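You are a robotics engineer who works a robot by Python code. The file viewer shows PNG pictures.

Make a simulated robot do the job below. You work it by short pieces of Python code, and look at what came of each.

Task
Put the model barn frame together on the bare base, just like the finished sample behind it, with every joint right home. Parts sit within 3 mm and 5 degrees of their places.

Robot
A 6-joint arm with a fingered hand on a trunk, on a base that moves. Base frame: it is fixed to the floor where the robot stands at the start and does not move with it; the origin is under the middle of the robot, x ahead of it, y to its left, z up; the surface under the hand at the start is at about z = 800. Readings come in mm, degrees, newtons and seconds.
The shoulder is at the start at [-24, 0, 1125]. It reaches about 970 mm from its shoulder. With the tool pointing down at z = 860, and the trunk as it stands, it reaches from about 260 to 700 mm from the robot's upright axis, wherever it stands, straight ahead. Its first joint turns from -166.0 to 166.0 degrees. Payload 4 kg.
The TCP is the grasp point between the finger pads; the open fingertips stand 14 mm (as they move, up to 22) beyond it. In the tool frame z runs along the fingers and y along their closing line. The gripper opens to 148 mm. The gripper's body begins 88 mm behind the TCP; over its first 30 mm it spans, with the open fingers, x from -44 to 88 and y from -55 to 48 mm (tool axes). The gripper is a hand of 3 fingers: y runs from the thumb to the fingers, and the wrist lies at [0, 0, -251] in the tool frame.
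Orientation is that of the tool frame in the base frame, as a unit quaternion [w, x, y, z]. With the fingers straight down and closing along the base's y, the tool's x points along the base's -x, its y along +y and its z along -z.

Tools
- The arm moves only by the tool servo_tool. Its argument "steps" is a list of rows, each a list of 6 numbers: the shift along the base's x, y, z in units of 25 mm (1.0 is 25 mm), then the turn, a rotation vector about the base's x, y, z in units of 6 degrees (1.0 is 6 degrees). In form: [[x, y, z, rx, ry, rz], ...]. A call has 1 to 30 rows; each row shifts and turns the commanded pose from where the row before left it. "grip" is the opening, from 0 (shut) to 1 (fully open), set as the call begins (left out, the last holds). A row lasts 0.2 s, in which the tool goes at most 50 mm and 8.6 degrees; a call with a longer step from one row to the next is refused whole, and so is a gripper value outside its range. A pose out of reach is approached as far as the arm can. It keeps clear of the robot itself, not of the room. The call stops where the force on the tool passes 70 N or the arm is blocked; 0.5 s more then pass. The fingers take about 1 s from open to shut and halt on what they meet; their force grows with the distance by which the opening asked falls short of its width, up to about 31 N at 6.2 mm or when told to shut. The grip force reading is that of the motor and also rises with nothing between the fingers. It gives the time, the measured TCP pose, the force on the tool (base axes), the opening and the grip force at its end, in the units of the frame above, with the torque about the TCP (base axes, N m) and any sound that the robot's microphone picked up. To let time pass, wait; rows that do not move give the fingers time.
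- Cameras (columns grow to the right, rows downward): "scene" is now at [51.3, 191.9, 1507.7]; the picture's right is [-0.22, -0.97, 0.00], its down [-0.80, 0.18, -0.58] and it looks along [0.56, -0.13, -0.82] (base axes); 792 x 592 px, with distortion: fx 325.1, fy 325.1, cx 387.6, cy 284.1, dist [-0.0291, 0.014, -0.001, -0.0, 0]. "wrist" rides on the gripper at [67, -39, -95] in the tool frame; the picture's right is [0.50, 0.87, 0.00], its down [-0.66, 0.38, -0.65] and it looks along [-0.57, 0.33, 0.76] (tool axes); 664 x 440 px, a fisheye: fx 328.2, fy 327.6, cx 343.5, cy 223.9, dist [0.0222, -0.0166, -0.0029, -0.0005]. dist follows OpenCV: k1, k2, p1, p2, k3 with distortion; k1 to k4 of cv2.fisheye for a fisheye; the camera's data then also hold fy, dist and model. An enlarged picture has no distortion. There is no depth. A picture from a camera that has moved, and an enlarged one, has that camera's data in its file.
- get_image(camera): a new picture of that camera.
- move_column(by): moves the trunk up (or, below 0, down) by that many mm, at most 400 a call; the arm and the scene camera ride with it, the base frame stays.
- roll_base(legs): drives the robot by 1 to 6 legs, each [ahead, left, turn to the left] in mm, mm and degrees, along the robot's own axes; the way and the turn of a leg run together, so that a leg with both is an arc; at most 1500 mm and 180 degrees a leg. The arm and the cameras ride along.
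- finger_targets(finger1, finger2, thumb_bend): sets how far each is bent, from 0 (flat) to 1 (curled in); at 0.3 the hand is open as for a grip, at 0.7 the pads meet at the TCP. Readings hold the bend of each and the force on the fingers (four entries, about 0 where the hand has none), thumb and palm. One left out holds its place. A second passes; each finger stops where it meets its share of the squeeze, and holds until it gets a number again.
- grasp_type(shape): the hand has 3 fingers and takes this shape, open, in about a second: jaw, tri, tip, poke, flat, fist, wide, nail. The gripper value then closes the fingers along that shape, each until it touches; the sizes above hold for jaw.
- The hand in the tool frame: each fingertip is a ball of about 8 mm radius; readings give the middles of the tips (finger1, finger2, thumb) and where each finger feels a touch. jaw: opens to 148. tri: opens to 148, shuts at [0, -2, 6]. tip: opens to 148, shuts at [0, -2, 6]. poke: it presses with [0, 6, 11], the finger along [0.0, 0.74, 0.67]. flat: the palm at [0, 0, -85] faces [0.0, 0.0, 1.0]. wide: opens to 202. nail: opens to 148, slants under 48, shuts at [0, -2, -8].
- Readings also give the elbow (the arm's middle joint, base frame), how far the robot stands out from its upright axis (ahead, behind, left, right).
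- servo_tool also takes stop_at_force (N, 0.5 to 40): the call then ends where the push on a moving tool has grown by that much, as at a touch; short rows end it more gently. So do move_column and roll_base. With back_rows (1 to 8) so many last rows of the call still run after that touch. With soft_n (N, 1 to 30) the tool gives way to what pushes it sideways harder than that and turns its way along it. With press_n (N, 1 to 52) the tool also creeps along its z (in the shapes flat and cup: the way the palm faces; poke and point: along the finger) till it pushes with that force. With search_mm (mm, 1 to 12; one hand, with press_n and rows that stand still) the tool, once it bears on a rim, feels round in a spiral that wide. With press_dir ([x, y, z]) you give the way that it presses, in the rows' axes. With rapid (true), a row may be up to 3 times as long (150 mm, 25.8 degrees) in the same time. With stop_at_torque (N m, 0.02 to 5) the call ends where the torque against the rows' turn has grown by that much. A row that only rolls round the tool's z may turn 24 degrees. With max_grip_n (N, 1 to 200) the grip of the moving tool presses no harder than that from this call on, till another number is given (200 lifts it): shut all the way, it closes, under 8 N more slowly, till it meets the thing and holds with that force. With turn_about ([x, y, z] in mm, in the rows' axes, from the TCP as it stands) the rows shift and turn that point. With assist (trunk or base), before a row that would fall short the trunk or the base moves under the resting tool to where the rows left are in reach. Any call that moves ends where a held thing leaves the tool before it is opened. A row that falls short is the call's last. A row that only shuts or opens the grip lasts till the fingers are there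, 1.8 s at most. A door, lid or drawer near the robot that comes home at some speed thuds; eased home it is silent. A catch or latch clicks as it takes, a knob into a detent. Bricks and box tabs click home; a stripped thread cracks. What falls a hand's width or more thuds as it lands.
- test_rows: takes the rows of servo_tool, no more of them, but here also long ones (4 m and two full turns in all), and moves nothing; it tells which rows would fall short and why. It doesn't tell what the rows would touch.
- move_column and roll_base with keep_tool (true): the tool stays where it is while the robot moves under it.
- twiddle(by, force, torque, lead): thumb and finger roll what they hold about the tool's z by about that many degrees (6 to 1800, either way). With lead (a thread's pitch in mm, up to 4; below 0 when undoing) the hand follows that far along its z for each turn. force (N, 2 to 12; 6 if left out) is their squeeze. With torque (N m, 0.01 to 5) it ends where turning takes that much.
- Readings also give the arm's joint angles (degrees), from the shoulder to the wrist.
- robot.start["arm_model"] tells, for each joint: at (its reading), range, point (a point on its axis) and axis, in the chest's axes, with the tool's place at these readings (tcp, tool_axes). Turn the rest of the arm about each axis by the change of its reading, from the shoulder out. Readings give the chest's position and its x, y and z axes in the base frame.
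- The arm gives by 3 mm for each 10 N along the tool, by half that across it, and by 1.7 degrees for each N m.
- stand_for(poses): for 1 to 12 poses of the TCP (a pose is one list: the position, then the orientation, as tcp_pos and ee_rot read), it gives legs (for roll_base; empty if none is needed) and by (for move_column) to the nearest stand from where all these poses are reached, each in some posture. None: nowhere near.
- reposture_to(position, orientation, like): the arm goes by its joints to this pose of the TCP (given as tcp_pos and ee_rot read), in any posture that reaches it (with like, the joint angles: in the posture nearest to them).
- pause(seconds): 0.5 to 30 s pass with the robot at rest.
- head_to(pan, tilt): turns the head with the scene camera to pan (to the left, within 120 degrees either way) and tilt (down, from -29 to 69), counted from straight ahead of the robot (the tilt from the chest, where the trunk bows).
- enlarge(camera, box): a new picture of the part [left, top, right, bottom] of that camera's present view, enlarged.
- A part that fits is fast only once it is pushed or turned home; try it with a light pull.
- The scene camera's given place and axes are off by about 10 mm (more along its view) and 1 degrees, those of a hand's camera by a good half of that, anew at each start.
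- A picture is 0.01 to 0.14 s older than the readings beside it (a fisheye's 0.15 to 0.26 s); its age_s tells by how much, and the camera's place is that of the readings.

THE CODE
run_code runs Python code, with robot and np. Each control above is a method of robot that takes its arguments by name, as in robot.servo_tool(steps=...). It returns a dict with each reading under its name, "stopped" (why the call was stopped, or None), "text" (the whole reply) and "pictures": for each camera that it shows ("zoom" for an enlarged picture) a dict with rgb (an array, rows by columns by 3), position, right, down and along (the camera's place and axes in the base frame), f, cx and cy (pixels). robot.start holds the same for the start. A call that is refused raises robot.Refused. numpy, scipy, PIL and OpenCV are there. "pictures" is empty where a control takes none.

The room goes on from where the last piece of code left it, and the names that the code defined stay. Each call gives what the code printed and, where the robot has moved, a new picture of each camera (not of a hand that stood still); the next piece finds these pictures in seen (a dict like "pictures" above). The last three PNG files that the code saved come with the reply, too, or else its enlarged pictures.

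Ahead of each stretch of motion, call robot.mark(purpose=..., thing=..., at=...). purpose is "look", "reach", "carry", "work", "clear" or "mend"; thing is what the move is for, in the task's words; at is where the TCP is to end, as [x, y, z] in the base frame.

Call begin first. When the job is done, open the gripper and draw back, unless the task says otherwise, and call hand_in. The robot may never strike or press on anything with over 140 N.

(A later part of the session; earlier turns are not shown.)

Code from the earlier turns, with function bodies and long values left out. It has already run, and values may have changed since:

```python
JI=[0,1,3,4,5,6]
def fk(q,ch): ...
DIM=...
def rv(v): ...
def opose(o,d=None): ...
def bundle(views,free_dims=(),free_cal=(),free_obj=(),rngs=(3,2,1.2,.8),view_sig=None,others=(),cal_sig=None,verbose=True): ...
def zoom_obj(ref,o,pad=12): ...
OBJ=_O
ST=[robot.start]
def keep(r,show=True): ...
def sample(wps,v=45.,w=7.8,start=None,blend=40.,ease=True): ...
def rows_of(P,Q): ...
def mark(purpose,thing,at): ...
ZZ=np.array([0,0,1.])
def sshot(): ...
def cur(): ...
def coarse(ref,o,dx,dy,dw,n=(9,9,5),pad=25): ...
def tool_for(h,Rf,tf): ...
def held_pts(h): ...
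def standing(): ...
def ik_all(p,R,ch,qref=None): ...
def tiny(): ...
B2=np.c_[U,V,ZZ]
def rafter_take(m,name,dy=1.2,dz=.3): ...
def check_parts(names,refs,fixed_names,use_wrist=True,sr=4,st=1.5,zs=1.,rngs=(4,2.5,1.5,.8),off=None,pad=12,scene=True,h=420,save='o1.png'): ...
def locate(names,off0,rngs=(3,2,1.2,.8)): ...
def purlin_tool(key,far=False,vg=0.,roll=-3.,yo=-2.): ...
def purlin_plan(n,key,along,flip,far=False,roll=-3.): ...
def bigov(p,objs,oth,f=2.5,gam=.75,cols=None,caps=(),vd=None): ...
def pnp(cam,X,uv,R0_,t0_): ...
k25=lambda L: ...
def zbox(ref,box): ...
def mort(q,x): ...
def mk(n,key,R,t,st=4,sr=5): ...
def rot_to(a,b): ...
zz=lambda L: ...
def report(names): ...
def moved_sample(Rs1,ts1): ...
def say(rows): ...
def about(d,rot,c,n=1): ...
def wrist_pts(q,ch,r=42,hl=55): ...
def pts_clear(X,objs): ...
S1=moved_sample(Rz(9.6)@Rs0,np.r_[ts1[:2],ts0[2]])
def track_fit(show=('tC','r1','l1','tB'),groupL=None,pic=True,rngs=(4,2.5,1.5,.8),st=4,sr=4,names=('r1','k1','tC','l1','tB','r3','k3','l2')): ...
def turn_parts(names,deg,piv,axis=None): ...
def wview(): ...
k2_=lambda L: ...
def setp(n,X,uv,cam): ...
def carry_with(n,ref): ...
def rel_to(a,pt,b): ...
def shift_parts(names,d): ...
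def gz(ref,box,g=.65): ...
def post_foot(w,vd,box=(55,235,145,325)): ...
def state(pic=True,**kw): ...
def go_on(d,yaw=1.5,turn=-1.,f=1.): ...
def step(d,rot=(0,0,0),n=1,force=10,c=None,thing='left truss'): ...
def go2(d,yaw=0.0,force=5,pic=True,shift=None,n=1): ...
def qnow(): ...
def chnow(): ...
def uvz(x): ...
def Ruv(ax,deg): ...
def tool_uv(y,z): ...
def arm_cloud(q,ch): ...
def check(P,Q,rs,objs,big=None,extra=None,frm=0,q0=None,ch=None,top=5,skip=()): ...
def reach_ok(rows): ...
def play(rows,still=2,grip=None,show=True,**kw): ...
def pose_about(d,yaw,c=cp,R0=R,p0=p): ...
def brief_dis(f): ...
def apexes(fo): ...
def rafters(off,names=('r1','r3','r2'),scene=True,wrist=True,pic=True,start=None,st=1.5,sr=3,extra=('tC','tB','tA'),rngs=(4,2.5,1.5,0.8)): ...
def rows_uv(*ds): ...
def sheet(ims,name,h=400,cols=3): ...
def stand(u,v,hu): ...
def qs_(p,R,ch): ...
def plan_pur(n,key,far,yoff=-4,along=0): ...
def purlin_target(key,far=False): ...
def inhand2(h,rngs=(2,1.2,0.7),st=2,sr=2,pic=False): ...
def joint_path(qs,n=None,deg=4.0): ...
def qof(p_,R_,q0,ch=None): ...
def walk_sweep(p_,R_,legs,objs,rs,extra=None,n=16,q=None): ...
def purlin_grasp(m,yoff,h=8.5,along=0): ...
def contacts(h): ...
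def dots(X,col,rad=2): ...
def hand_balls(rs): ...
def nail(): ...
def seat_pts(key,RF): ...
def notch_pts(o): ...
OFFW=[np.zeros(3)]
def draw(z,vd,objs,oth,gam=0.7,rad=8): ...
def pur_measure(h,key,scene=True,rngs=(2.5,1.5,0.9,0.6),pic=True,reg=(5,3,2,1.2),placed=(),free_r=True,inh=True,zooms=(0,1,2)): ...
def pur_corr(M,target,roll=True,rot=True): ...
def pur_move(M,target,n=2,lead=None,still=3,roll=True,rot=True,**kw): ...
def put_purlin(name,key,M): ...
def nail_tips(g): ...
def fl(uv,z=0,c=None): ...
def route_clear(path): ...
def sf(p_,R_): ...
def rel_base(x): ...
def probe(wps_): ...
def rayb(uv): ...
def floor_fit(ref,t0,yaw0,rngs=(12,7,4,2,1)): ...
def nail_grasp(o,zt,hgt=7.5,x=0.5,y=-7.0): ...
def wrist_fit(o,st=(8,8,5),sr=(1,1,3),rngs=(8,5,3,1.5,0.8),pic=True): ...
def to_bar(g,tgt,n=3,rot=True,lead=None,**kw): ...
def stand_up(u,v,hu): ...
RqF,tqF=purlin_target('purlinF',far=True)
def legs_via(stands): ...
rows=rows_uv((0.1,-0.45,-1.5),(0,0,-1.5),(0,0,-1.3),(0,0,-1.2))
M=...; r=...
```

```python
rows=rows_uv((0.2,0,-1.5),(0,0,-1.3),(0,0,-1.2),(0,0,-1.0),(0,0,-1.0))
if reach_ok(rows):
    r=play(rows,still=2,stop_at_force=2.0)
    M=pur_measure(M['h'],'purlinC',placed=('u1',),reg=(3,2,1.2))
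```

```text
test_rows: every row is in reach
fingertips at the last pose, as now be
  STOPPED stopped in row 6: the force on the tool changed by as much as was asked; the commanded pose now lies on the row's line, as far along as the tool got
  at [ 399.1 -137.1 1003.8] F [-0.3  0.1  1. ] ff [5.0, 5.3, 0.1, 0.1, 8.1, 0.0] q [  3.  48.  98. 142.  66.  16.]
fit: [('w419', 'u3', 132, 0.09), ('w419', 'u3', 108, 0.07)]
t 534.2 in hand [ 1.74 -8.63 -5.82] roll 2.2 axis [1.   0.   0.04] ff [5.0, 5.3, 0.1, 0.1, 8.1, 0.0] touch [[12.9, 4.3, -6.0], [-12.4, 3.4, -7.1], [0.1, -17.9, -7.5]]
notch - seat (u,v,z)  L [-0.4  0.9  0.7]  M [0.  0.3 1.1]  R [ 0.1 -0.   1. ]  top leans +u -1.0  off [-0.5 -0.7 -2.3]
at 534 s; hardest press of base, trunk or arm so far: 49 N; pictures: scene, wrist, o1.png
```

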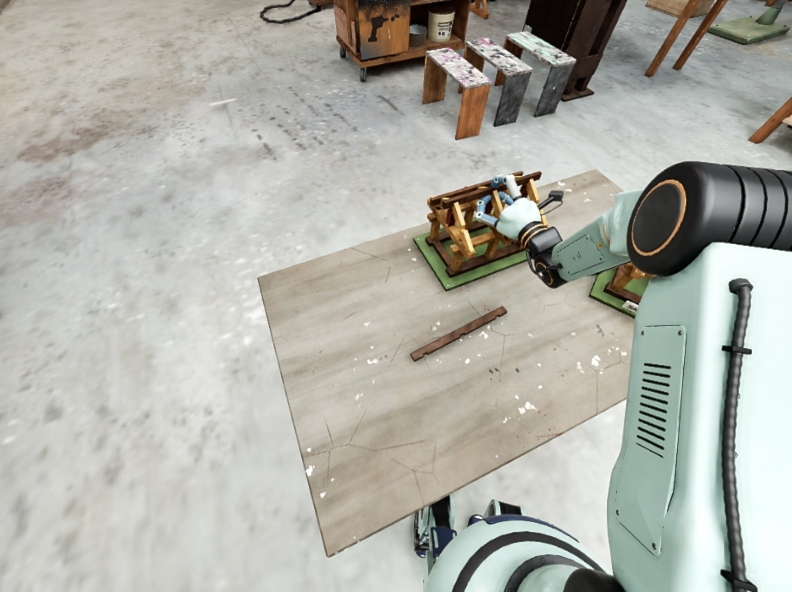

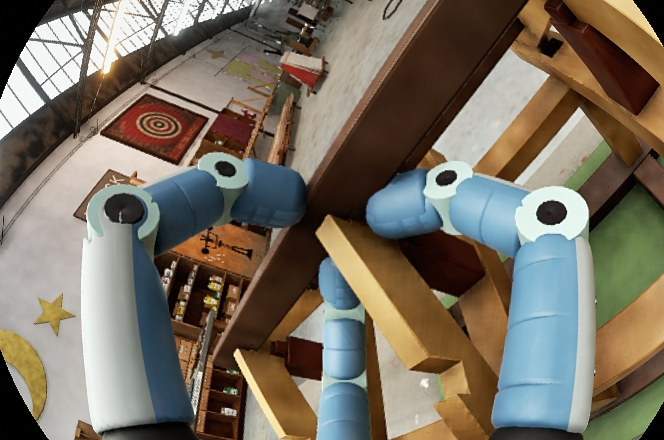

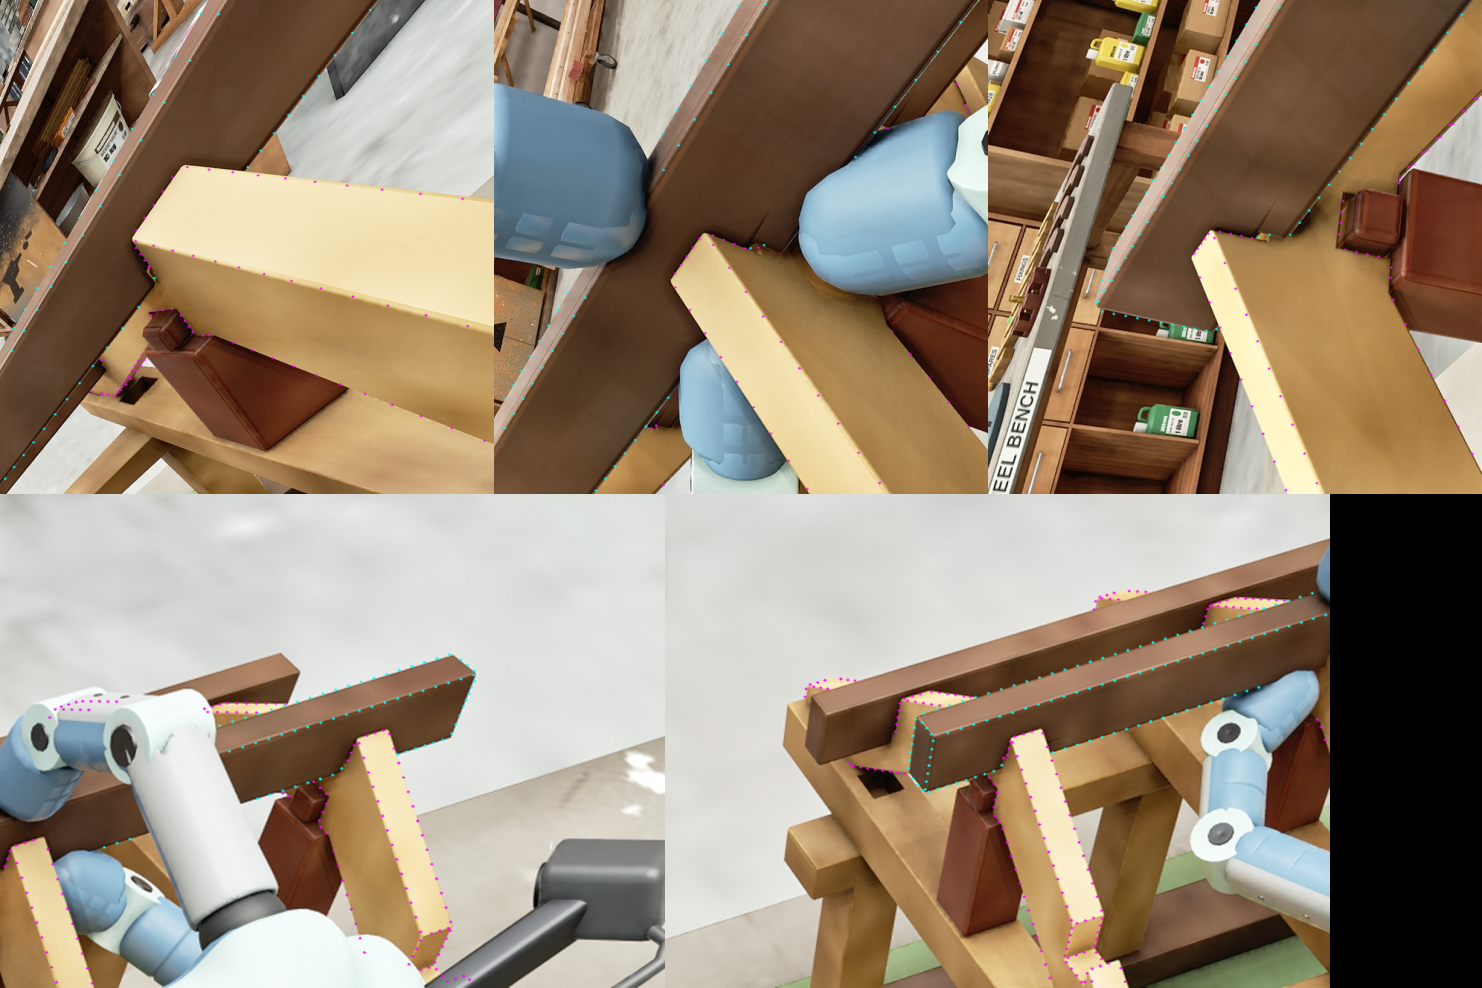

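```python
mark('clear','ridge purlin',cur()[0]+B2@np.array([50,0,0.]))
r=play([[0.]*6],still=2,grip=0.29); print(r['fingertips'],r.get('touch'))
M=pur_measure(M['h'],'purlinC',placed=('u1',),reg=(3,2,1.2))
T=np.array(r['fingertips'],float); hh=M['h']; print(((T-hh['tt'])@hh['Rt']).round(1))
```

```text
at [ 399.  -137.1 1003.6] F [ 0.2 -0.1  0.2] ff [0.0, 0.1, 0.0, 0.0, 0.1, 0.0] q [  3.  48.  98. 142.  66.  16.]
[[26.3, 14.9, -7.9], [-25.7, 14.3, -7.7], [-0.1, -30.5, -8.7]] None
fit: [('w422', 'u3', 151, 0.1), ('w422', 'u3', 129, 0.06)]
t 535.5 in hand [ 1.8  -7.94 -6.11] roll 4.6 axis [1.   0.01 0.04] ff [0.0, 0.1, 0.0, 0.0, 0.1, 0.0] touch None
notch - seat (u,v,z)  L [-0.5  0.5 -0.2]  M [ 0.  -0.2  0.3]  R [ 0.1 -0.5  0.3]  top leans +u 1.8  off [-0.5 -0.7 -2.3]
[[ 24.5 -22.4   4.5]
 [-27.4 -22.3   2.4]
 [ -2.1  22.7   0.7]]
at 536 s; hardest press of base, trunk or arm so far: 49 N; pictures: scene, wrist, o1.png
```

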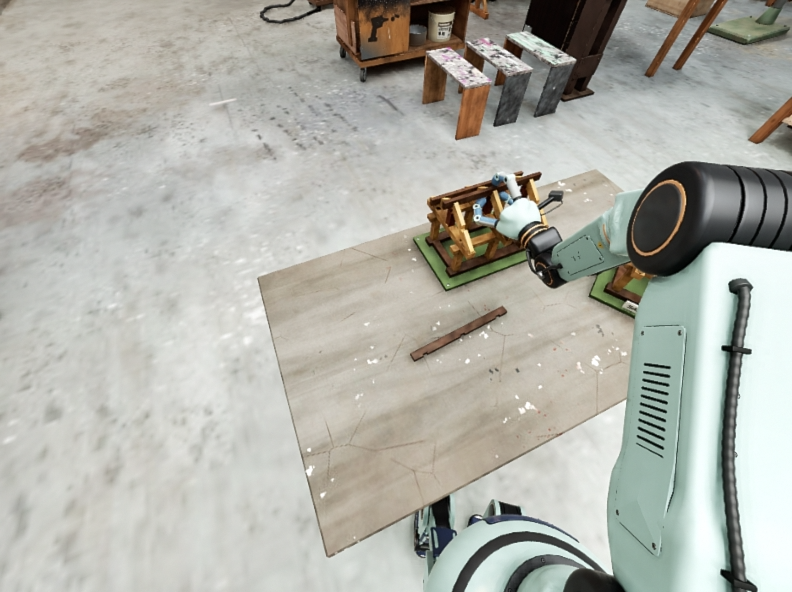

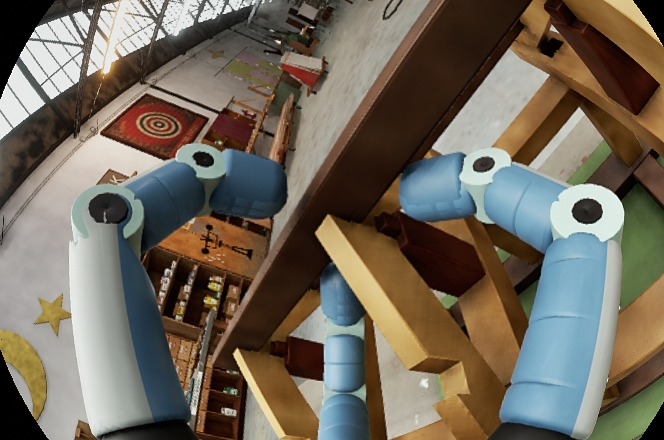

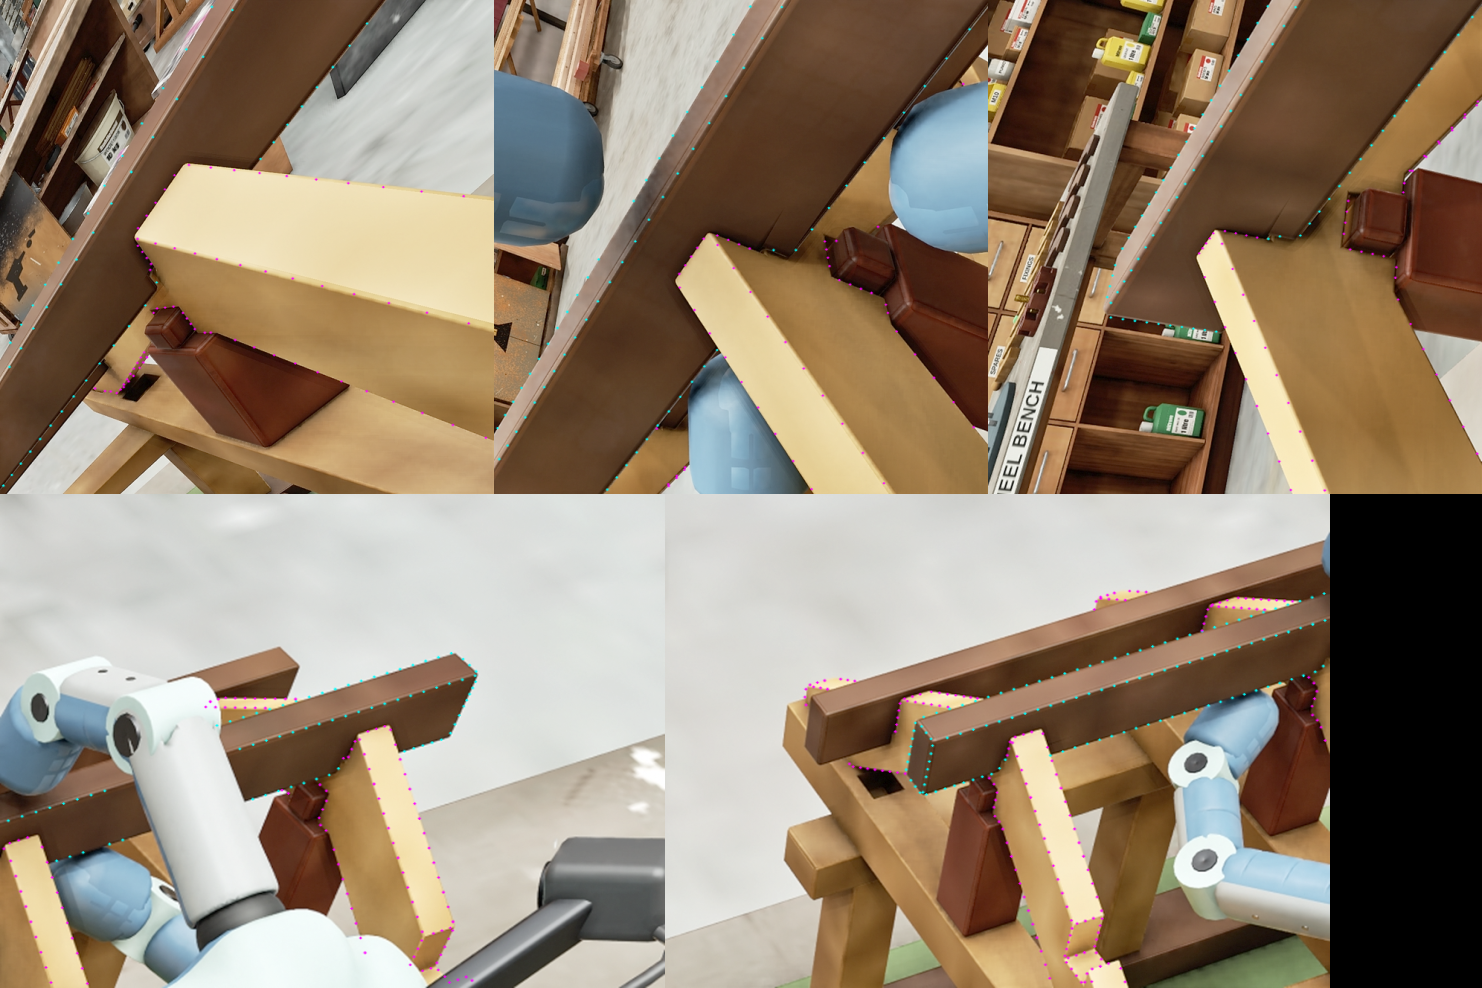

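```python
put_purlin('u3','purlinC',M)
WF=[OBJ[k] for k in standing()]+[OBJ['base']]; print(len(WF))
# where the last purlin lies in this stand's odometry
s=sshot(); o2=dict(OBJ['u2']); z=zoom_obj(s,o2,25); coarse(z,o2,8,8,2,(11,11,3)); bundle([(z,[o2])],free_obj=[o2],rngs=(3,1.5,1),verbose=False)
print(o2['xyw']-OBJ['u2']['xyw'])
o2['R'],o2['t']=opose(OBJ['u2']); o2.pop('xyw'); o2['t']=o2['t']-OFFW[0]
pg,Rg=nail_grasp(o2,o2['t'][2]-DIM['ut']/2); ch=chnow(); p,R=cur()
hov=pg+ZZ*34; print(qs_(pg,Rg,ch),qs_(hov,Rg,ch))
qh=[q for q,m_ in ik_all(hov,Rg,ch) if abs(q[4])<90][0]
lead=rows_uv((5,0,0.3),(12,0,0.6),(20,0,1.0))
ps=p+B2@np.array([37,0,1.9]); p2=ps+B2@np.array([55,-3,18.]); q2=qof(p2,R,qnow()); print(q2[JI].round(0))
qm=qh.copy()
wps=[(p2,R)]
hi=hov+ZZ*45; qhi=qof(hi,Rg,qh)
for s_ in np.linspace(0,1,13)[1:]:
    q=q2+(qhi-q2)*s_; a_,b_=fk(q,ch)[:2]
    want=p2+(hi-p2)*np.array([1-(1-s_)**1.8,1-(1-s_)**1.8,s_**1.4]); want=p2+B2@(((hi-p2)@B2)*np.array([1-(1-s_)**1.8,s_,s_**1.4]))
    wps.append((0.3*a_+0.7*want,b_))
wps.append((hov,Rg))
for w_ in wps: print(uvz(w_[0]).round(0),(B2.T@w_[1])[:,2].round(2),end=' | ')
P,Q=sample(wps,v=38,w=6.8,blend=20,start=(ps,R),ease=True)
print(); c=check(P+OFFW[0],Q,nail(),WF+S1+[OBJ['u2']],big=WF+S1); rows=lead+list(rows_of(P,Q)); ok=reach_ok(rows)
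print(c['qs'][:,JI].round(0).astype(int).tolist())
tiny()
```

```text
20
[3.99 2.65 0.02]
[([-15, 39, 112, -5, 22, 162], 10), ([-15, 39, 112, 175, -22, -18], -10)] [([-15, 34, 113, -5, 26, 161], 10), ([-15, 34, 113, 175, -26, -19], -11)]
[ 10.  40. 114. 138.  74.  13.]
[ 491. -140. 1024.] [-1.    0.04 -0.05] | [ 503. -169. 1016.] [-0.98 -0.17 -0.14] | [ 518. -196. 1005.] [-0.9  -0.35 -0.24] | [ 535. -221.  993.] [-0.79 -0.5  -0.35] | [ 553. -242.  980.] [-0.65 -0.6  -0.46] | [ 571. -260.  966.] [-0.5  -0.65 -0.57] | [ 589. -274.  952.] [-0.34 -0.65 -0.68] | [ 604. -284.  939.] [-0.2  -0.61 -0.77] | [ 617. -292.  926.] [-0.09 -0.52 -0.85] | [ 626. -298.  913.] [-0.01 -0.4  -0.92] | [ 631. -302.  901.] [ 0.04 -0.27 -0.96] | [ 632. -306.  891.] [ 0.04 -0.13 -0.99] | [ 629. -311.  881.] [ 0. -0. -1.] | [ 629. -311.  836.] [ 0.  0. -1.] | 
n 25 ikerr 0.00 q end [-15.  34. 113.  -5.  26. 161.] min [-15.  29. 100.  -5.  26.  13.] max [ 14.  46. 114. 141.  73. 161.] maxstep 11.3
 hand [('r3', (14.1, 'f1tip', 0)), ('tB', (22.6, 'f1d', 6)), ('u2', (25.5, 'f2tip', 24)), ('u3', (27.7, 'f2tip', 0)), ('k3', (28.7, 'f2tip', 0))]
 arm [('StieR', (150.5, 0)), ('r2', (151.0, 24))]
 test_rows: every row is in reach
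fingertips at the last pose, as now be
[[5, 46, 104, 141, 70, 14], [7, 44, 107, 140, 71, 14], [9, 41, 112, 138, 73, 13], [11, 39, 114, 131, 73, 19], [12, 39, 113, 123, 72, 25], [13, 38, 112, 116, 71, 32], [13, 38, 111, 109, 70, 39], [14, 38, 109, 102, 69, 47], [14, 37, 108, 94, 68, 54], [14, 37, 106, 87, 68, 61], [13, 37, 105, 80, 67, 68], [12, 37, 103, 74, 67, 75], [11, 36, 102, 67, 66, 82], [10, 36, 101, 60, 65, 89], [8, 35, 100, 54, 64, 95], [6, 35, 100, 47, 63, 102], [4, 34, 100, 41, 60, 109], [1, 33, 101, 35, 58, 116], [-2, 32, 102, 28, 54, 123], [-5, 31, 104, 21, 49, 130], [-8, 30, 107, 14, 44, 139], [-12, 29, 110, 6, 37, 149], [-15, 30, 113, -3, 30, 160], [-15, 33, 113, -4, 27, 161], [-15, 34, 113, -5, 26, 161]]
at 536 s; hardest press of base, trunk or arm so far: 49 N; pictures: scene, wrist, o1.png
```

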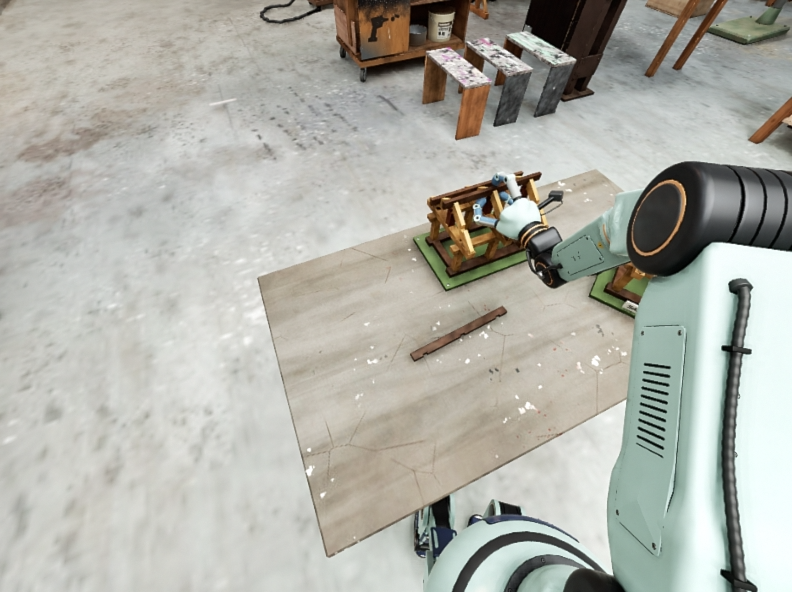

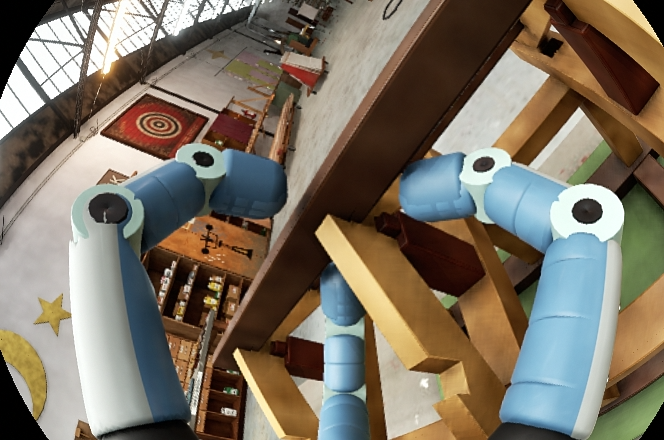

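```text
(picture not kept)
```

```python
r=play(rows[:5],still=0,show=False)
if not r['stopped']:
    mark('reach','last purlin',pg)
    r=play(rows[5:],still=3,grip=0.26)
    g2=wrist_fit(o2,st=(6,6,4),rngs=(7,4,2.5,1.5,0.8))
    F6,d=rafters(np.zeros(3),wrist=False,sr=2,extra=('u3','u1'),pic=False)
    for k,key in (('u3','purlinC'),('u1','purlinN')): print(key,((notch_pts(F6[k])-seat_pts(key,F6))@B2).round(1).tolist())
```

```text
at [ 626.2 -310.3  835.4] F [-0.4 -0.1 -0.2] ff [0.1, 0.0, 0.1, 0.0, 0.0, 0.0] q [-15.  34. 112.  -4.  26. 160.]
fit: [('w426', 'u2', 129, 0.12), ('w426', 'u2', 161, 0.1)]
bar [ 621.4 -312.5  805.5] in tool [-1.6 -4.9 29.9] axis [ 1.    0.   -0.01] roll 1.0 tips in bar [[26.5, -18.2, 38.1], [-20.5, -19.0, 39.6], [1.9, 22.6, 37.2]]
rafterL apex [0.6 0.  1. ] far notch [0.6 0.7 1. ] near notch [0.6 0.2 1. ] far foot [0.7 1.2 1.1] near foot [0.7 0.5 0.9]
rafterM apex [0.8 0.8 1.2] far notch [0.7 0.6 1.1] near notch [0.7 0.8 1.2] far foot [0.7 0.4 1.1] near foot [0.7 0.8 1.2]
rafterR apex [0.9 1.3 1.6] far notch [0.8 1.  1.4] near notch [0.8 1.3 1.7] far foot [0.7 0.7 1.4] near foot [0.7 1.3 1.7]
purlinC [0.2 1.4 0.7] purlinN [0.2 1.7 0.6] 
purlinC [[-1.0, 1.3, -1.0], [-0.6, 0.5, -0.4], [-0.3, 0.1, -0.1]]
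purlinN [[-0.9, 1.4, -1.1], [-0.5, 0.8, -0.6], [-0.1, 0.4, -0.3]]
at 542 s; hardest press of base, trunk or arm so far: 49 N; pictures: scene, wrist, o1.png
```

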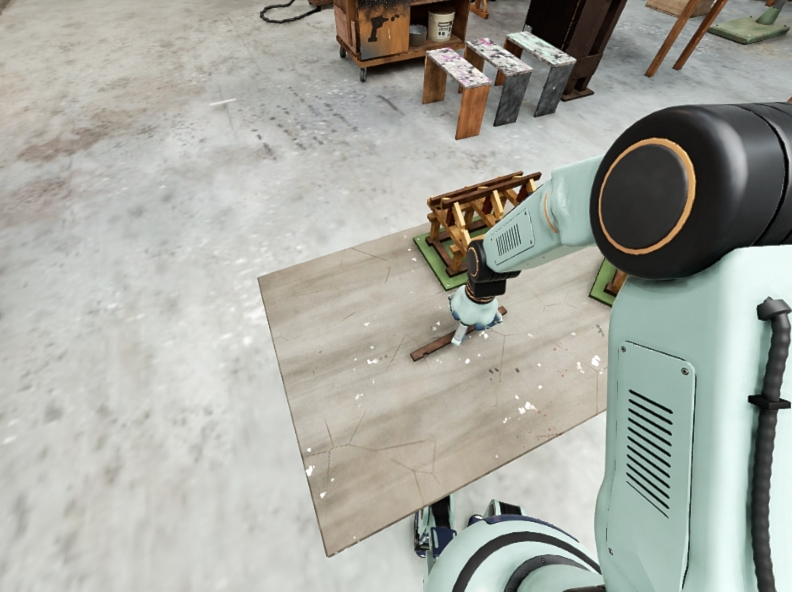

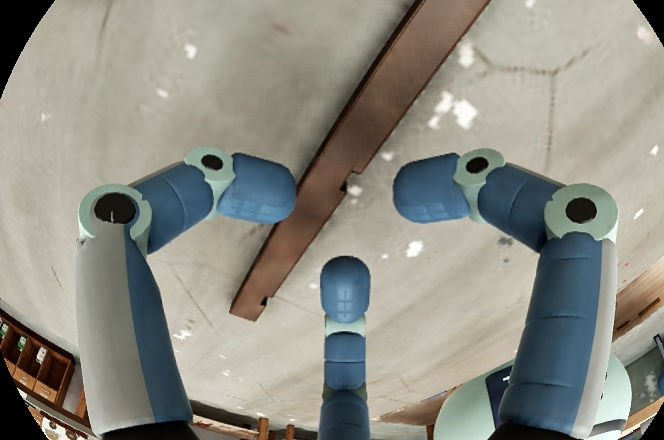

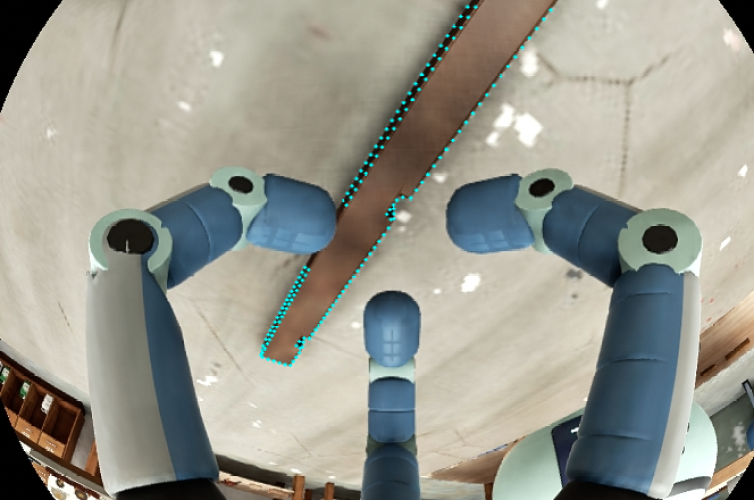

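```python
r=to_bar(g2,(0.5,-7.5,6.5),n=2,lead=0.5,rot=False)
if r:
    g2=wrist_fit(g2,st=(3,3,3),rngs=(4,2.5,1.5,0.8),pic=False)
    p,R=cur(); dy=(R@np.array([g2['tt'][0]-0.5,g2['tt'][1]+7.5,0]))@B2; dz=g2['tt'][2]+5.4+1.0
    rows=rows_uv((dy[0],dy[1],-(dz-8)),(0,0,-2.5),(0,0,-1.8),(0,0,-1.5),(0,0,-1.2),(0,0,-1.0))
    if np.hypot(dy[0],dy[1])<3 and reach_ok(rows):
        r=play(rows,still=2,stop_at_force=2.0); print(r.get('touch'))
        g2=wrist_fit(g2,st=(3,3,3),rngs=(4,2.5,1.5,0.8))
```

```text
move [  2.7  -2.  -23.4] turn [0. 0. 0.]
 test_rows: every row is in reach
fingertips at the last pose, as now be
  at [ 631.8 -311.3  813. ] F [-0.1  0.   0.1] ff [0.0, 0.0, 0.0, 0.0, 0.0, 0.0] q [-15.  37. 113.  -4.  23. 161.]
fit: [('w428', 'u2', 123, 0.07), ('w428', 'u2', 159, 0.08)]
bar [ 621.2 -311.2  805.8] in tool [  1.  -10.6   7.2] axis [ 1.    0.   -0.01] roll 1.5 tips in bar [[23.6, -24.0, 15.7], [-23.3, -24.8, 17.2], [-1.0, 16.7, 14.5]]
at 544 s; hardest press of base, trunk or arm so far: 49 N; pictures: scene, wrist, 2559_zoom.png
```

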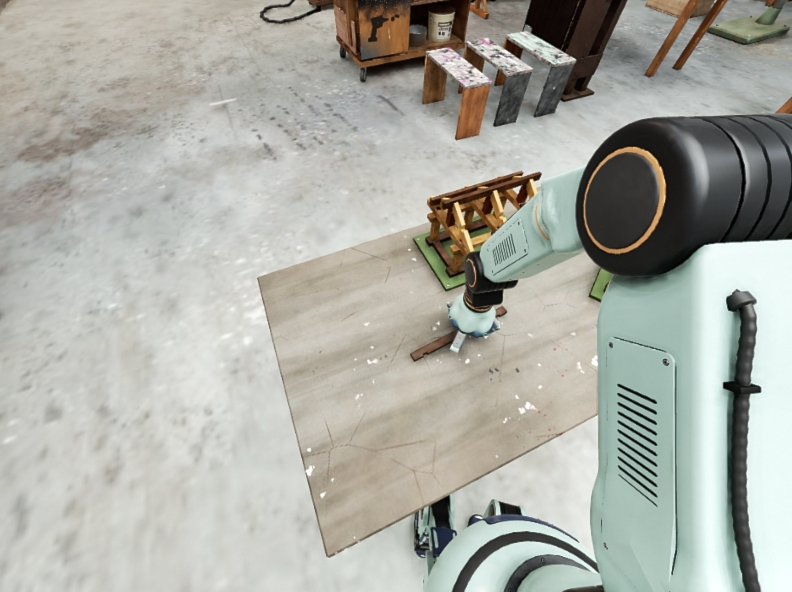

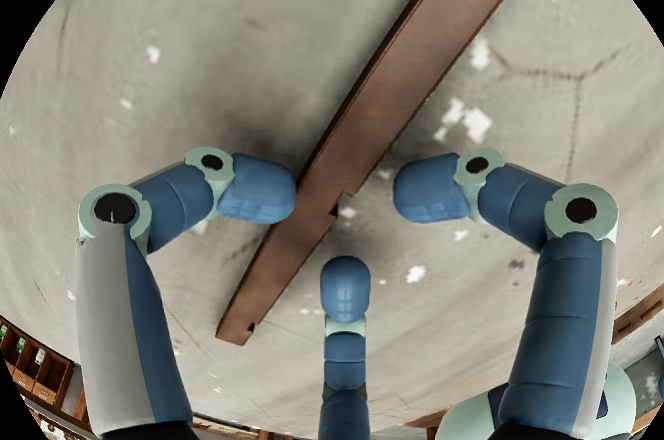

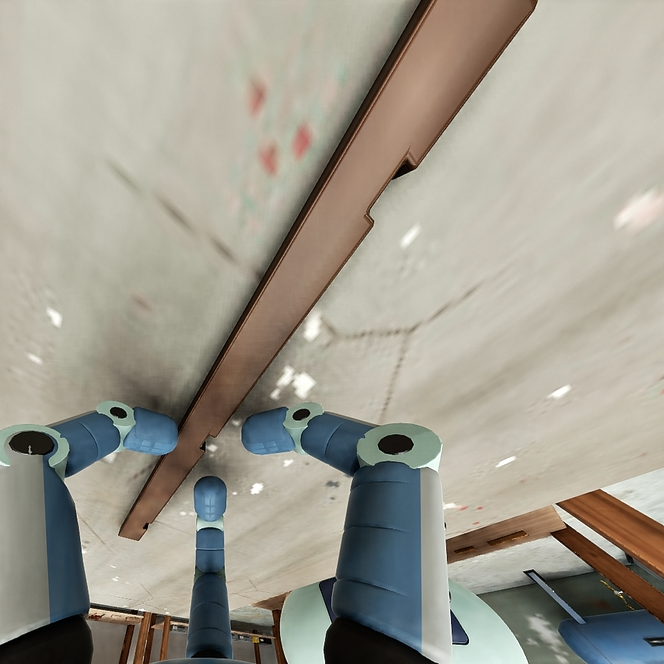

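```python
p,R=cur(); dy=(R@np.array([g2['tt'][0]-0.5,-3.3,0]))@B2
rows=rows_uv((dy[0],dy[1],-1.5),(0,0,-2.5),(0,0,-2.5),(0,0,-2.2),(0,0,-1.7),(0,0,-1.4),(0,0,-1.0),(0,0,-1.0))
if reach_ok(rows):
    r=play(rows,still=2,stop_at_force=2.0); print(r.get('touch'))
    g2=wrist_fit(g2,st=(3,3,3),rngs=(4,2.5,1.5,0.8))
```

```text
test_rows: every row is in reach
fingertips at the last pose, as now be
  STOPPED stopped in row 10: the force on the tool changed by as much as was asked; the commanded pose now lies on the row's line, as far along as the tool got
  at [ 628.2 -312.3  799.9] F [-0.3  0.1  2. ] ff [1.2, 0.1, 0.0, 0.0, 0.1, 0.0] q [-15.  39. 112.  -5.  22. 161.]
[[19.6, 11.1, 0.1], None, None]
fit: [('w429', 'u2', 133, 0.04), ('w429', 'u2', 142, 0.09)]
bar [ 621.6 -312.1  805.8] in tool [ 0.7 -6.6 -5.9] axis [ 1.    0.   -0.01] roll 1.3 tips in bar [[23.8, -20.4, 2.5], [-23.2, -21.2, 3.8], [-0.8, 20.4, 1.4]]
at 546 s; hardest press of base, trunk or arm so far: 49 N; pictures: scene, wrist, o1.png
```

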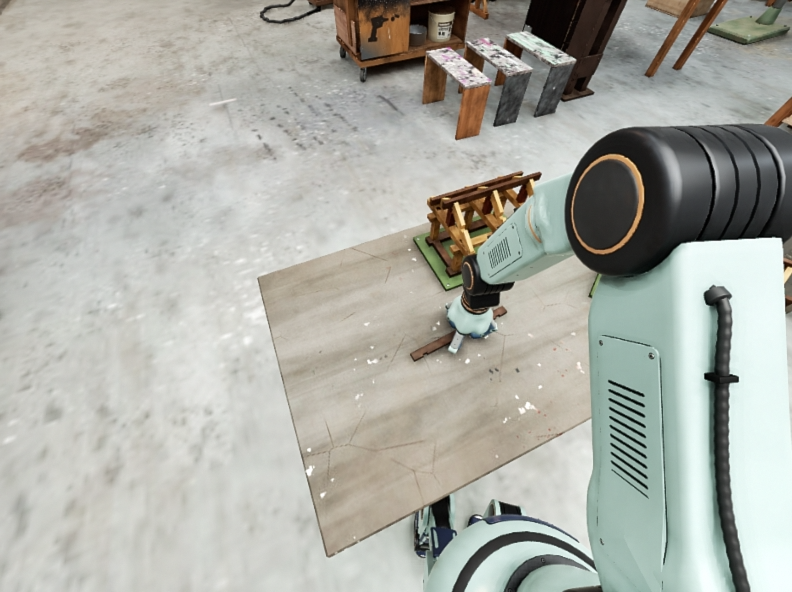

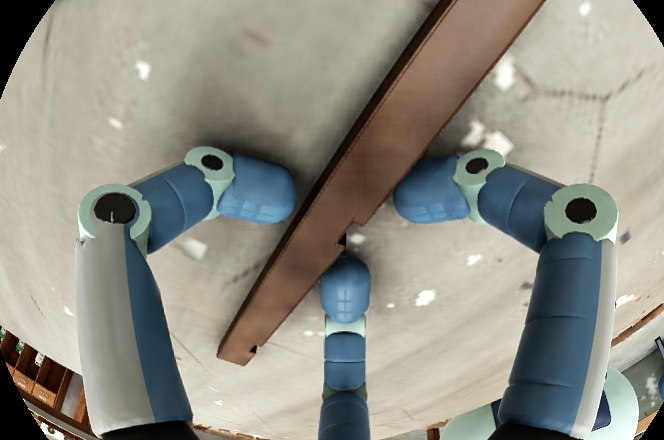

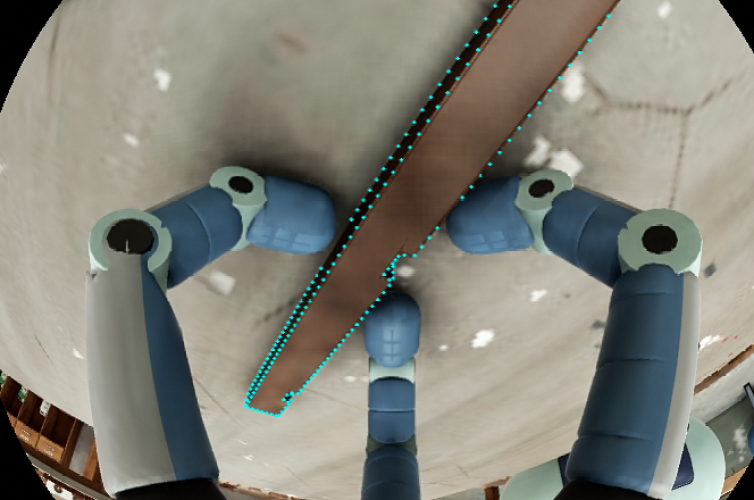

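```python
r=robot.servo_tool(steps=[[0.]*6]*5,grip=0,max_grip_n=6,press_n=3); keep(r,False)
print(r['stopped'],r['grip_width'],r['finger_force'],r['force'],[l for l in r['text'].split('\n') if any(w_ in l for w_ in('leant','heard','short'))])
h=dict(g2); h['tt']=np.array([0.7,-7.5,-6.4]); h['name']='u2'
h=inhand2(h,pic=True); contacts(h)
h0=dict(h); h0['tt']=np.array([h['tt'][0],-7.9,-6.0]); h0['Rt']=rv([2.0,0,0])@np.diag([1.,-1,-1])
pf,Rf=tool_for(h0,RqF,tqF); pf=pf-OFFW[0]
hovF=pf+B2@np.array([6,0,52.]); ch=chnow(); p,R=cur()
qF=[q for q,m_ in ik_all(hovF,Rf,ch) if q[5]>0][0]
lift=rows_uv((0,0,6),(0,0,8),(0,0,12))
ps=p+ZZ*26; p1=ps+ZZ*40; q1=qof(p1,R,qnow())
pe=hovF+B2@np.array([45,0,8.]); qe=qof(pe,Rf,qF)
wps=[(p1,R)]
for s_ in np.linspace(0,1,13)[1:]:
    q=q1+(qe-q1)*s_; a_,b_=fk(q,ch)[:2]
    want=p1+B2@(((pe-p1)@B2)*np.array([s_**2.2,s_,1-(1-s_)**1.5]))
    wps.append((0.2*a_+0.8*want,b_))
wps[-1]=(pe,Rf); wps.append((hovF,Rf))
P,Q=sample(wps,v=36,w=6.8,blend=20,start=(ps,R))
XH=held_pts(h)
c=check(P+OFFW[0],Q,nail(),WF+S1,big=WF+S1,extra=XH,q0=q1); rows=list(rows_of(P,Q)); ok=reach_ok(lift+rows)
```

```text
None 24.4 6.5 [1.1, 0.2, 3.2] []
fit: [('w430', 'u2', 149, 0.05), ('w430', 'u2', 115, 0.05)]
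t 548.5 in hand [-0.13 -8.04 -6.71] roll 1.1 axis [ 1.   -0.01 -0.01] ff [5.3, 2.7, 0.1, 0.1, 8.9, 0.0] touch [[13.1, 3.4, -5.7], [-14.0, 2.6, -6.3], [0.5, -18.0, -6.7]]
tips in bar frame [[13.3, -17.2, 3.2], [-14.7, -18.6, 3.0], [0.5, 14.6, 2.1]] touch [[13.2, -11.5, -0.9], [-13.9, -10.6, -0.1], [0.7, 10.0, -0.2]]
n 25 ikerr 0.00 q end [  8.  43. 107. 136.  72.  16.] min [-15.  31.  98.  -4.  25.  15.] max [ 17.  43. 114. 136.  75. 161.] maxstep 11.0
 hand [('tB', (12.2, 'held', 13)), ('r3', (18.4, 'held', 15)), ('table', (22.6, 'f1d', 0)), ('r1', (24.2, 'held', 18)), ('r2', (30.7, 'held', 24))]
 arm [('r2', (141.9, 0)), ('StieR', (145.8, 24))]
 test_rows: every row is in reach
fingertips at the last pose, as now be
at 549 s; hardest press of base, trunk or arm so far: 49 N; pictures: scene, wrist, o1.png
```

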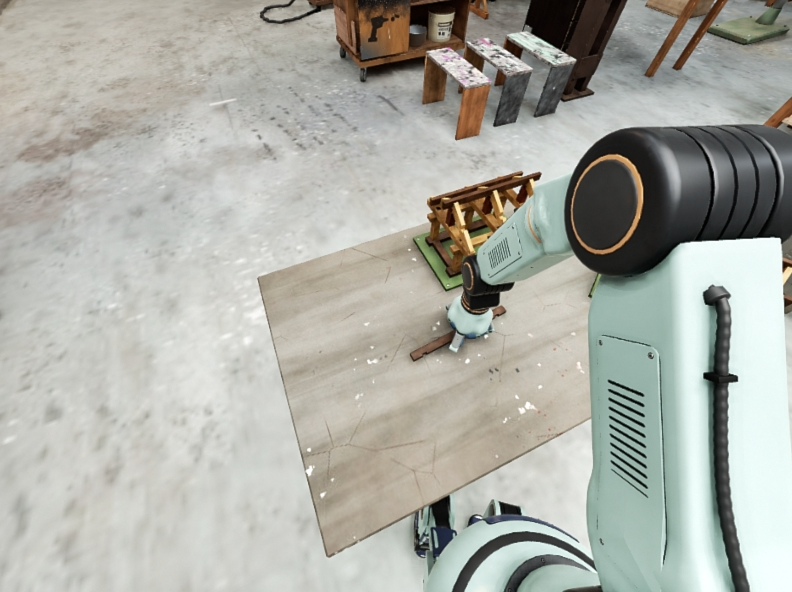

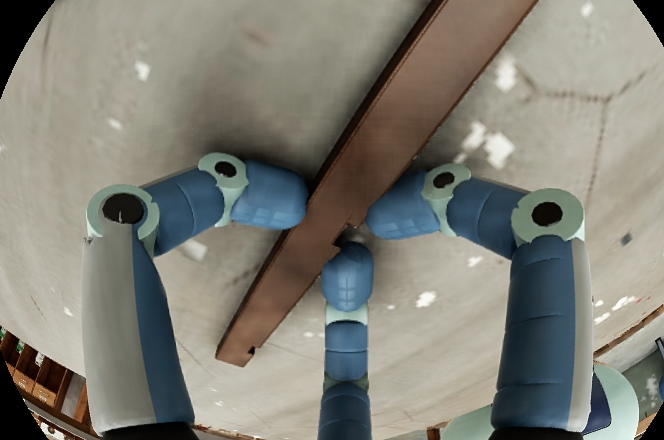

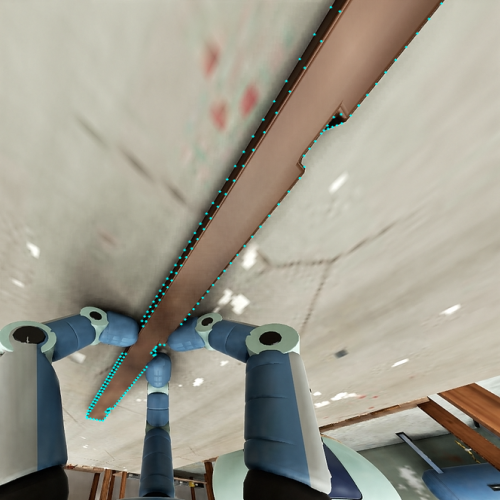

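```python
def held_dense(h):
    X=np.array([[x,y,z] for x in np.linspace(-135,135,37) for y in(-9.8,9.8) for z in(-4.8,4.8)])
    return X@h['Rt'].T+h['tt']
XH=held_dense(h)
pe=hovF+B2@np.array([45,0,22.]); qe=qof(pe,Rf,qF); p1=ps+ZZ*70; q1=qof(p1,R,qnow())
wps=[(p1,R)]
for s_ in np.linspace(0,1,13)[1:]:
    q=q1+(qe-q1)*s_; a_,b_=fk(q,ch)[:2]
    want=p1+B2@(((pe-p1)@B2)*np.array([s_**2.8,s_**1.2,1-(1-s_)**2.6]))
    wps.append((0.1*a_+0.9*want,b_))
wps[-1]=(pe,Rf); wps.append((hovF,Rf))
P,Q=sample(wps,v=36,w=6.8,blend=20,start=(ps,R))
c=check(P+OFFW[0],Q,nail(),WF+S1,big=WF+S1,extra=XH,q0=q1,frm=1); rows=list(rows_of(P,Q)); ok=reach_ok(lift+rows)
if ok and c['hand']>20:
    mark('carry','last purlin',pf)
    r=play(lift,still=2); h1=inhand2(h); contacts(h1)
tiny()
```

```text
n 26 ikerr 0.00 q end [  8.  43. 107. 136.  72.  16.] min [-16.  26.  98.  -4.  25.  15.] max [ 18.  43. 115. 136.  74. 161.] maxstep 10.1
 hand [('r3', (22.2, 'f2tip', 25)), ('r2', (30.7, 'held', 25)), ('tB', (31.4, 'held', 13)), ('r1', (32.8, 'held', 25)), ('table', (38.2, 'f1d', 1))]
 arm [('StieR', (145.8, 25)), ('r2', (153.2, 1))]
 test_rows: every row is in reach
fingertips at the last pose, as now be
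  at [ 628.7 -311.9  824.6] F [0.  0.1 0.1] ff [4.1, 2.6, 0.0, 0.0, 6.3, 0.0] q [-15.  36. 112.  -4.  25. 161.]
fit: [('w431', 'u2', 145, 0.07), ('w431', 'u2', 116, 0.07)]
t 549.7 in hand [-0.16 -8.28 -6.12] roll 0.1 axis [ 1.   -0.   -0.03] ff [4.1, 2.6, 0.0, 0.0, 6.3, 0.0] touch [[13.1, 3.1, -6.5], [-13.6, 3.1, -5.7], [-0.1, -16.1, -9.7]]
tips in bar frame [[13.5, -17.5, 3.2], [-14.9, -17.6, 3.4], [0.6, 14.3, 3.0]] touch [[13.3, -11.4, -0.0], [-13.4, -11.4, 0.0], [0.2, 7.8, 3.6]]
at 550 s; hardest press of base, trunk or arm so far: 49 N; pictures: scene, wrist, o1.png
```

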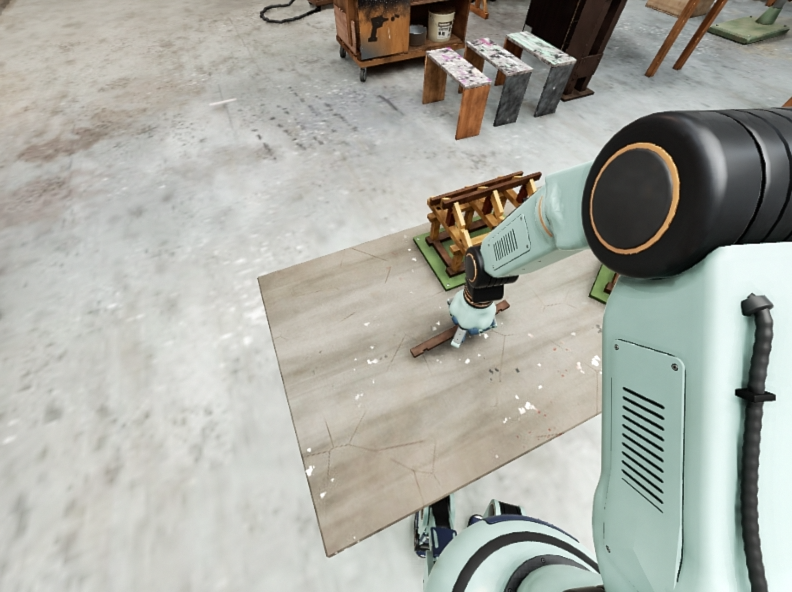

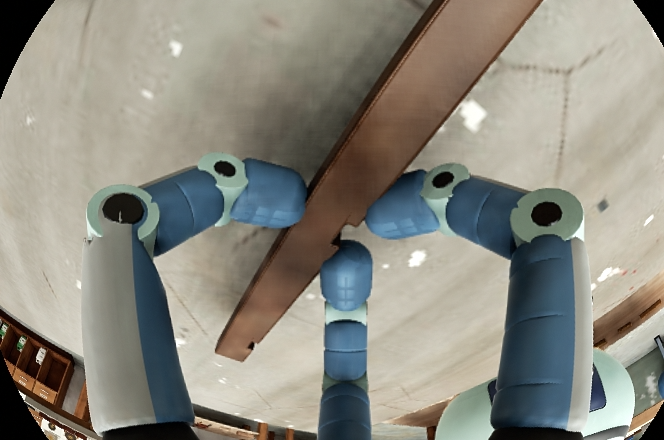

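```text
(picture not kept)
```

```python
import time
print(len(rows), np.round(np.array(rows),2)[:5])
p,R=cur(); print(np.round(uvz(p),1))
print({k:ST[0][k] for k in ST[0] if k not in ('pictures','text')})
print(reach_ok(rows))
tiny()
```

```text
25 [[-0.    0.    0.62 -0.    0.   -0.  ]
 [-0.    0.    1.11 -0.   -0.   -0.  ]
 [-0.01  0.08  1.38 -0.35 -0.21  0.02]
 [-0.03  0.24  0.87 -0.97 -0.5   0.06]
 [-0.08  0.27  0.74 -1.05 -0.26  0.06]]
[ 628.7 -311.9  824.6]
{'stopped': None, 'time_s': 549.7, 'tcp_pos': [691.6, -118.3, 824.0], 'ee_rot': [0.003, 0.563, 0.827, -0.001], 'force': [-0.1, -1.1, 0.2], 'mean force': [-0.02, 0.1, 0.06], 'wrist_torque': [0.01, -0.02, 0.02], 'grip_width': 24.3, 'finger_force': 5.5, 'shape': 'nail', 'bend': [0.71, 0.71, 0.55], 'finger forces': [4.1, 2.6, 0.0, 0.0, 6.3, 0.0], 'fingertips': [[13.2, 9.2, -9.7], [-15.2, 9.3, -9.0], [0.3, -22.6, -9.1]], 'touch': [[13.1, 3.1, -6.5], [-13.6, 3.1, -5.7], [-0.1, -16.1, -9.7]], 'joint angles': [-15.1, 35.5, 0.0, 112.5, -4.1, 24.9, 160.8], 'elbow': [870.1, -111.5, 1374.4], "joints allow a turn about the tool's z of": [10.0, -330.0], 'trunk travel left (down, up)': [-274.0, 42.0], 'robot x, y, heading': [1124.3, -119.5, 163.5], 'stands out': [522.0, 278.0, 338.0, 260.0], 'chest position': [1181.1, -135.1, 1129.9], 'chest axes': [[-0.951, 0.2792, -0.1329], [-0.2817, -0.9595, 0.0], [-0.1276, 0.0374, 0.9911]], 'head pan, tilt': [10.0, 54.9], 'hardest press of base, trunk or arm so far': '49 N', 'stops so far': '1, the hardest at 77 N', 'cur': (array([ 691.81, -117.93,  824.57]), array([[-0.37,  0.93,  0.  ],
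       [ 0.93,  0.37, -0.  ],
       [-0.  ,  0.  , -1.  ]]))}
 test_rows: every row is in reach
fingertips at the last pose, as now be
True
at 550 s; hardest press of base, trunk or arm so far: 49 N; pictures: scene, wrist, o1.png
```

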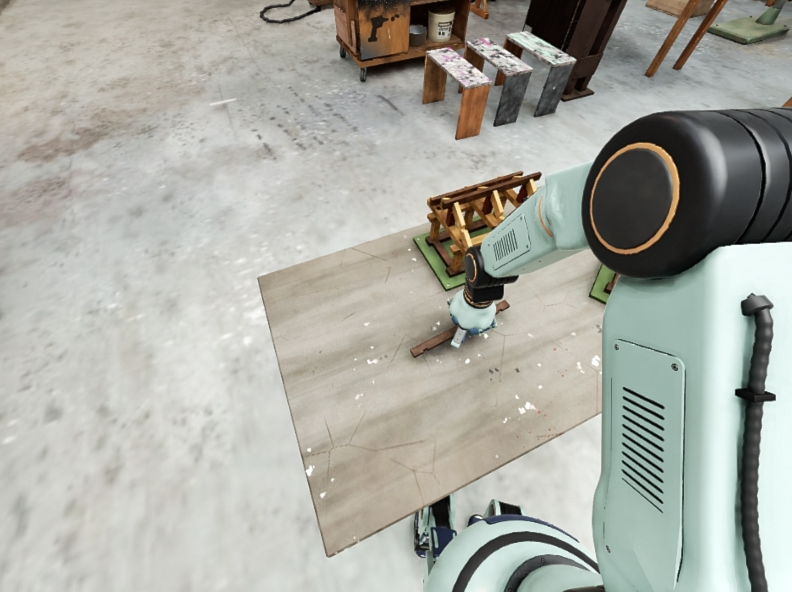

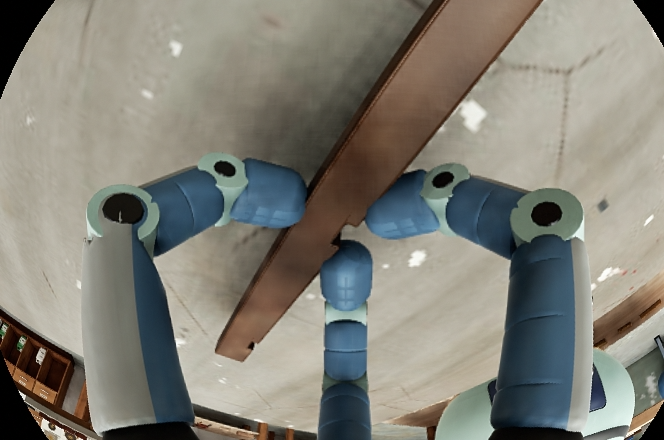

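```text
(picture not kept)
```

```python
play(rows,still=2)
p,R=cur(); print(np.round(uvz(p),1), np.round(uvz(hovF),1) if np.ndim(hovF)==1 else hovF, np.round(uvz(pf),1))
print({k:ST[0][k] for k in ('stopped','force','grip_width','finger forces','fingertips','touch','joint angles')})
M=pur_measure(h1,'purlinF',placed=('u1','u3'),reg=(6,4,2.5,1.5))
```

```text
at [ 459.1 -135.4 1020.5] F [-0.1  0.6 -0.3] ff [3.8, 2.6, 0.1, 0.0, 5.9, 0.0] q [  8.  43. 108. 136.  72.  16.]
[ 459.1 -135.4 1020.5] [ 458.8 -136.3 1019.5] [ 452.8 -136.3  967.5]
{'stopped': None, 'force': [-0.1, 0.6, 0.5], 'grip_width': 23.3, 'finger forces': [3.8, 2.6, 0.1, 0.0, 5.9, 0.0], 'fingertips': [[12.6, 9.4, -8.9], [-13.3, 10.6, -9.6], [0.1, -21.3, -9.1]], 'touch': [[11.9, 3.0, -7.4], [-12.8, 3.3, -6.9], [-0.4, -16.8, -8.5]], 'joint angles': [8.4, 42.8, 0.0, 107.5, 136.0, 72.2, 16.2]}
fit: [('w432', 'u2', 143, 0.14), ('w432', 'u2', 108, 0.11)]
t 555.2 in hand [-1.13 -8.29 -7.37] roll 3.0 axis [ 1.    0.01 -0.04] ff [3.8, 2.6, 0.1, 0.0, 5.9, 0.0] touch [[11.9, 3.0, -7.4], [-12.8, 3.3, -6.9], [-0.4, -16.8, -8.5]]
notch - seat (u,v,z)  L [ 8.8  1.  49.9]  M [ 6.4  0.3 51.5]  R [ 3.7  0.1 52.6]  top leans +u -1.8  off [-0.4 -1.2 -2.9]
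at 555 s; hardest press of base, trunk or arm so far: 49 N; pictures: scene, wrist, o1.png
```

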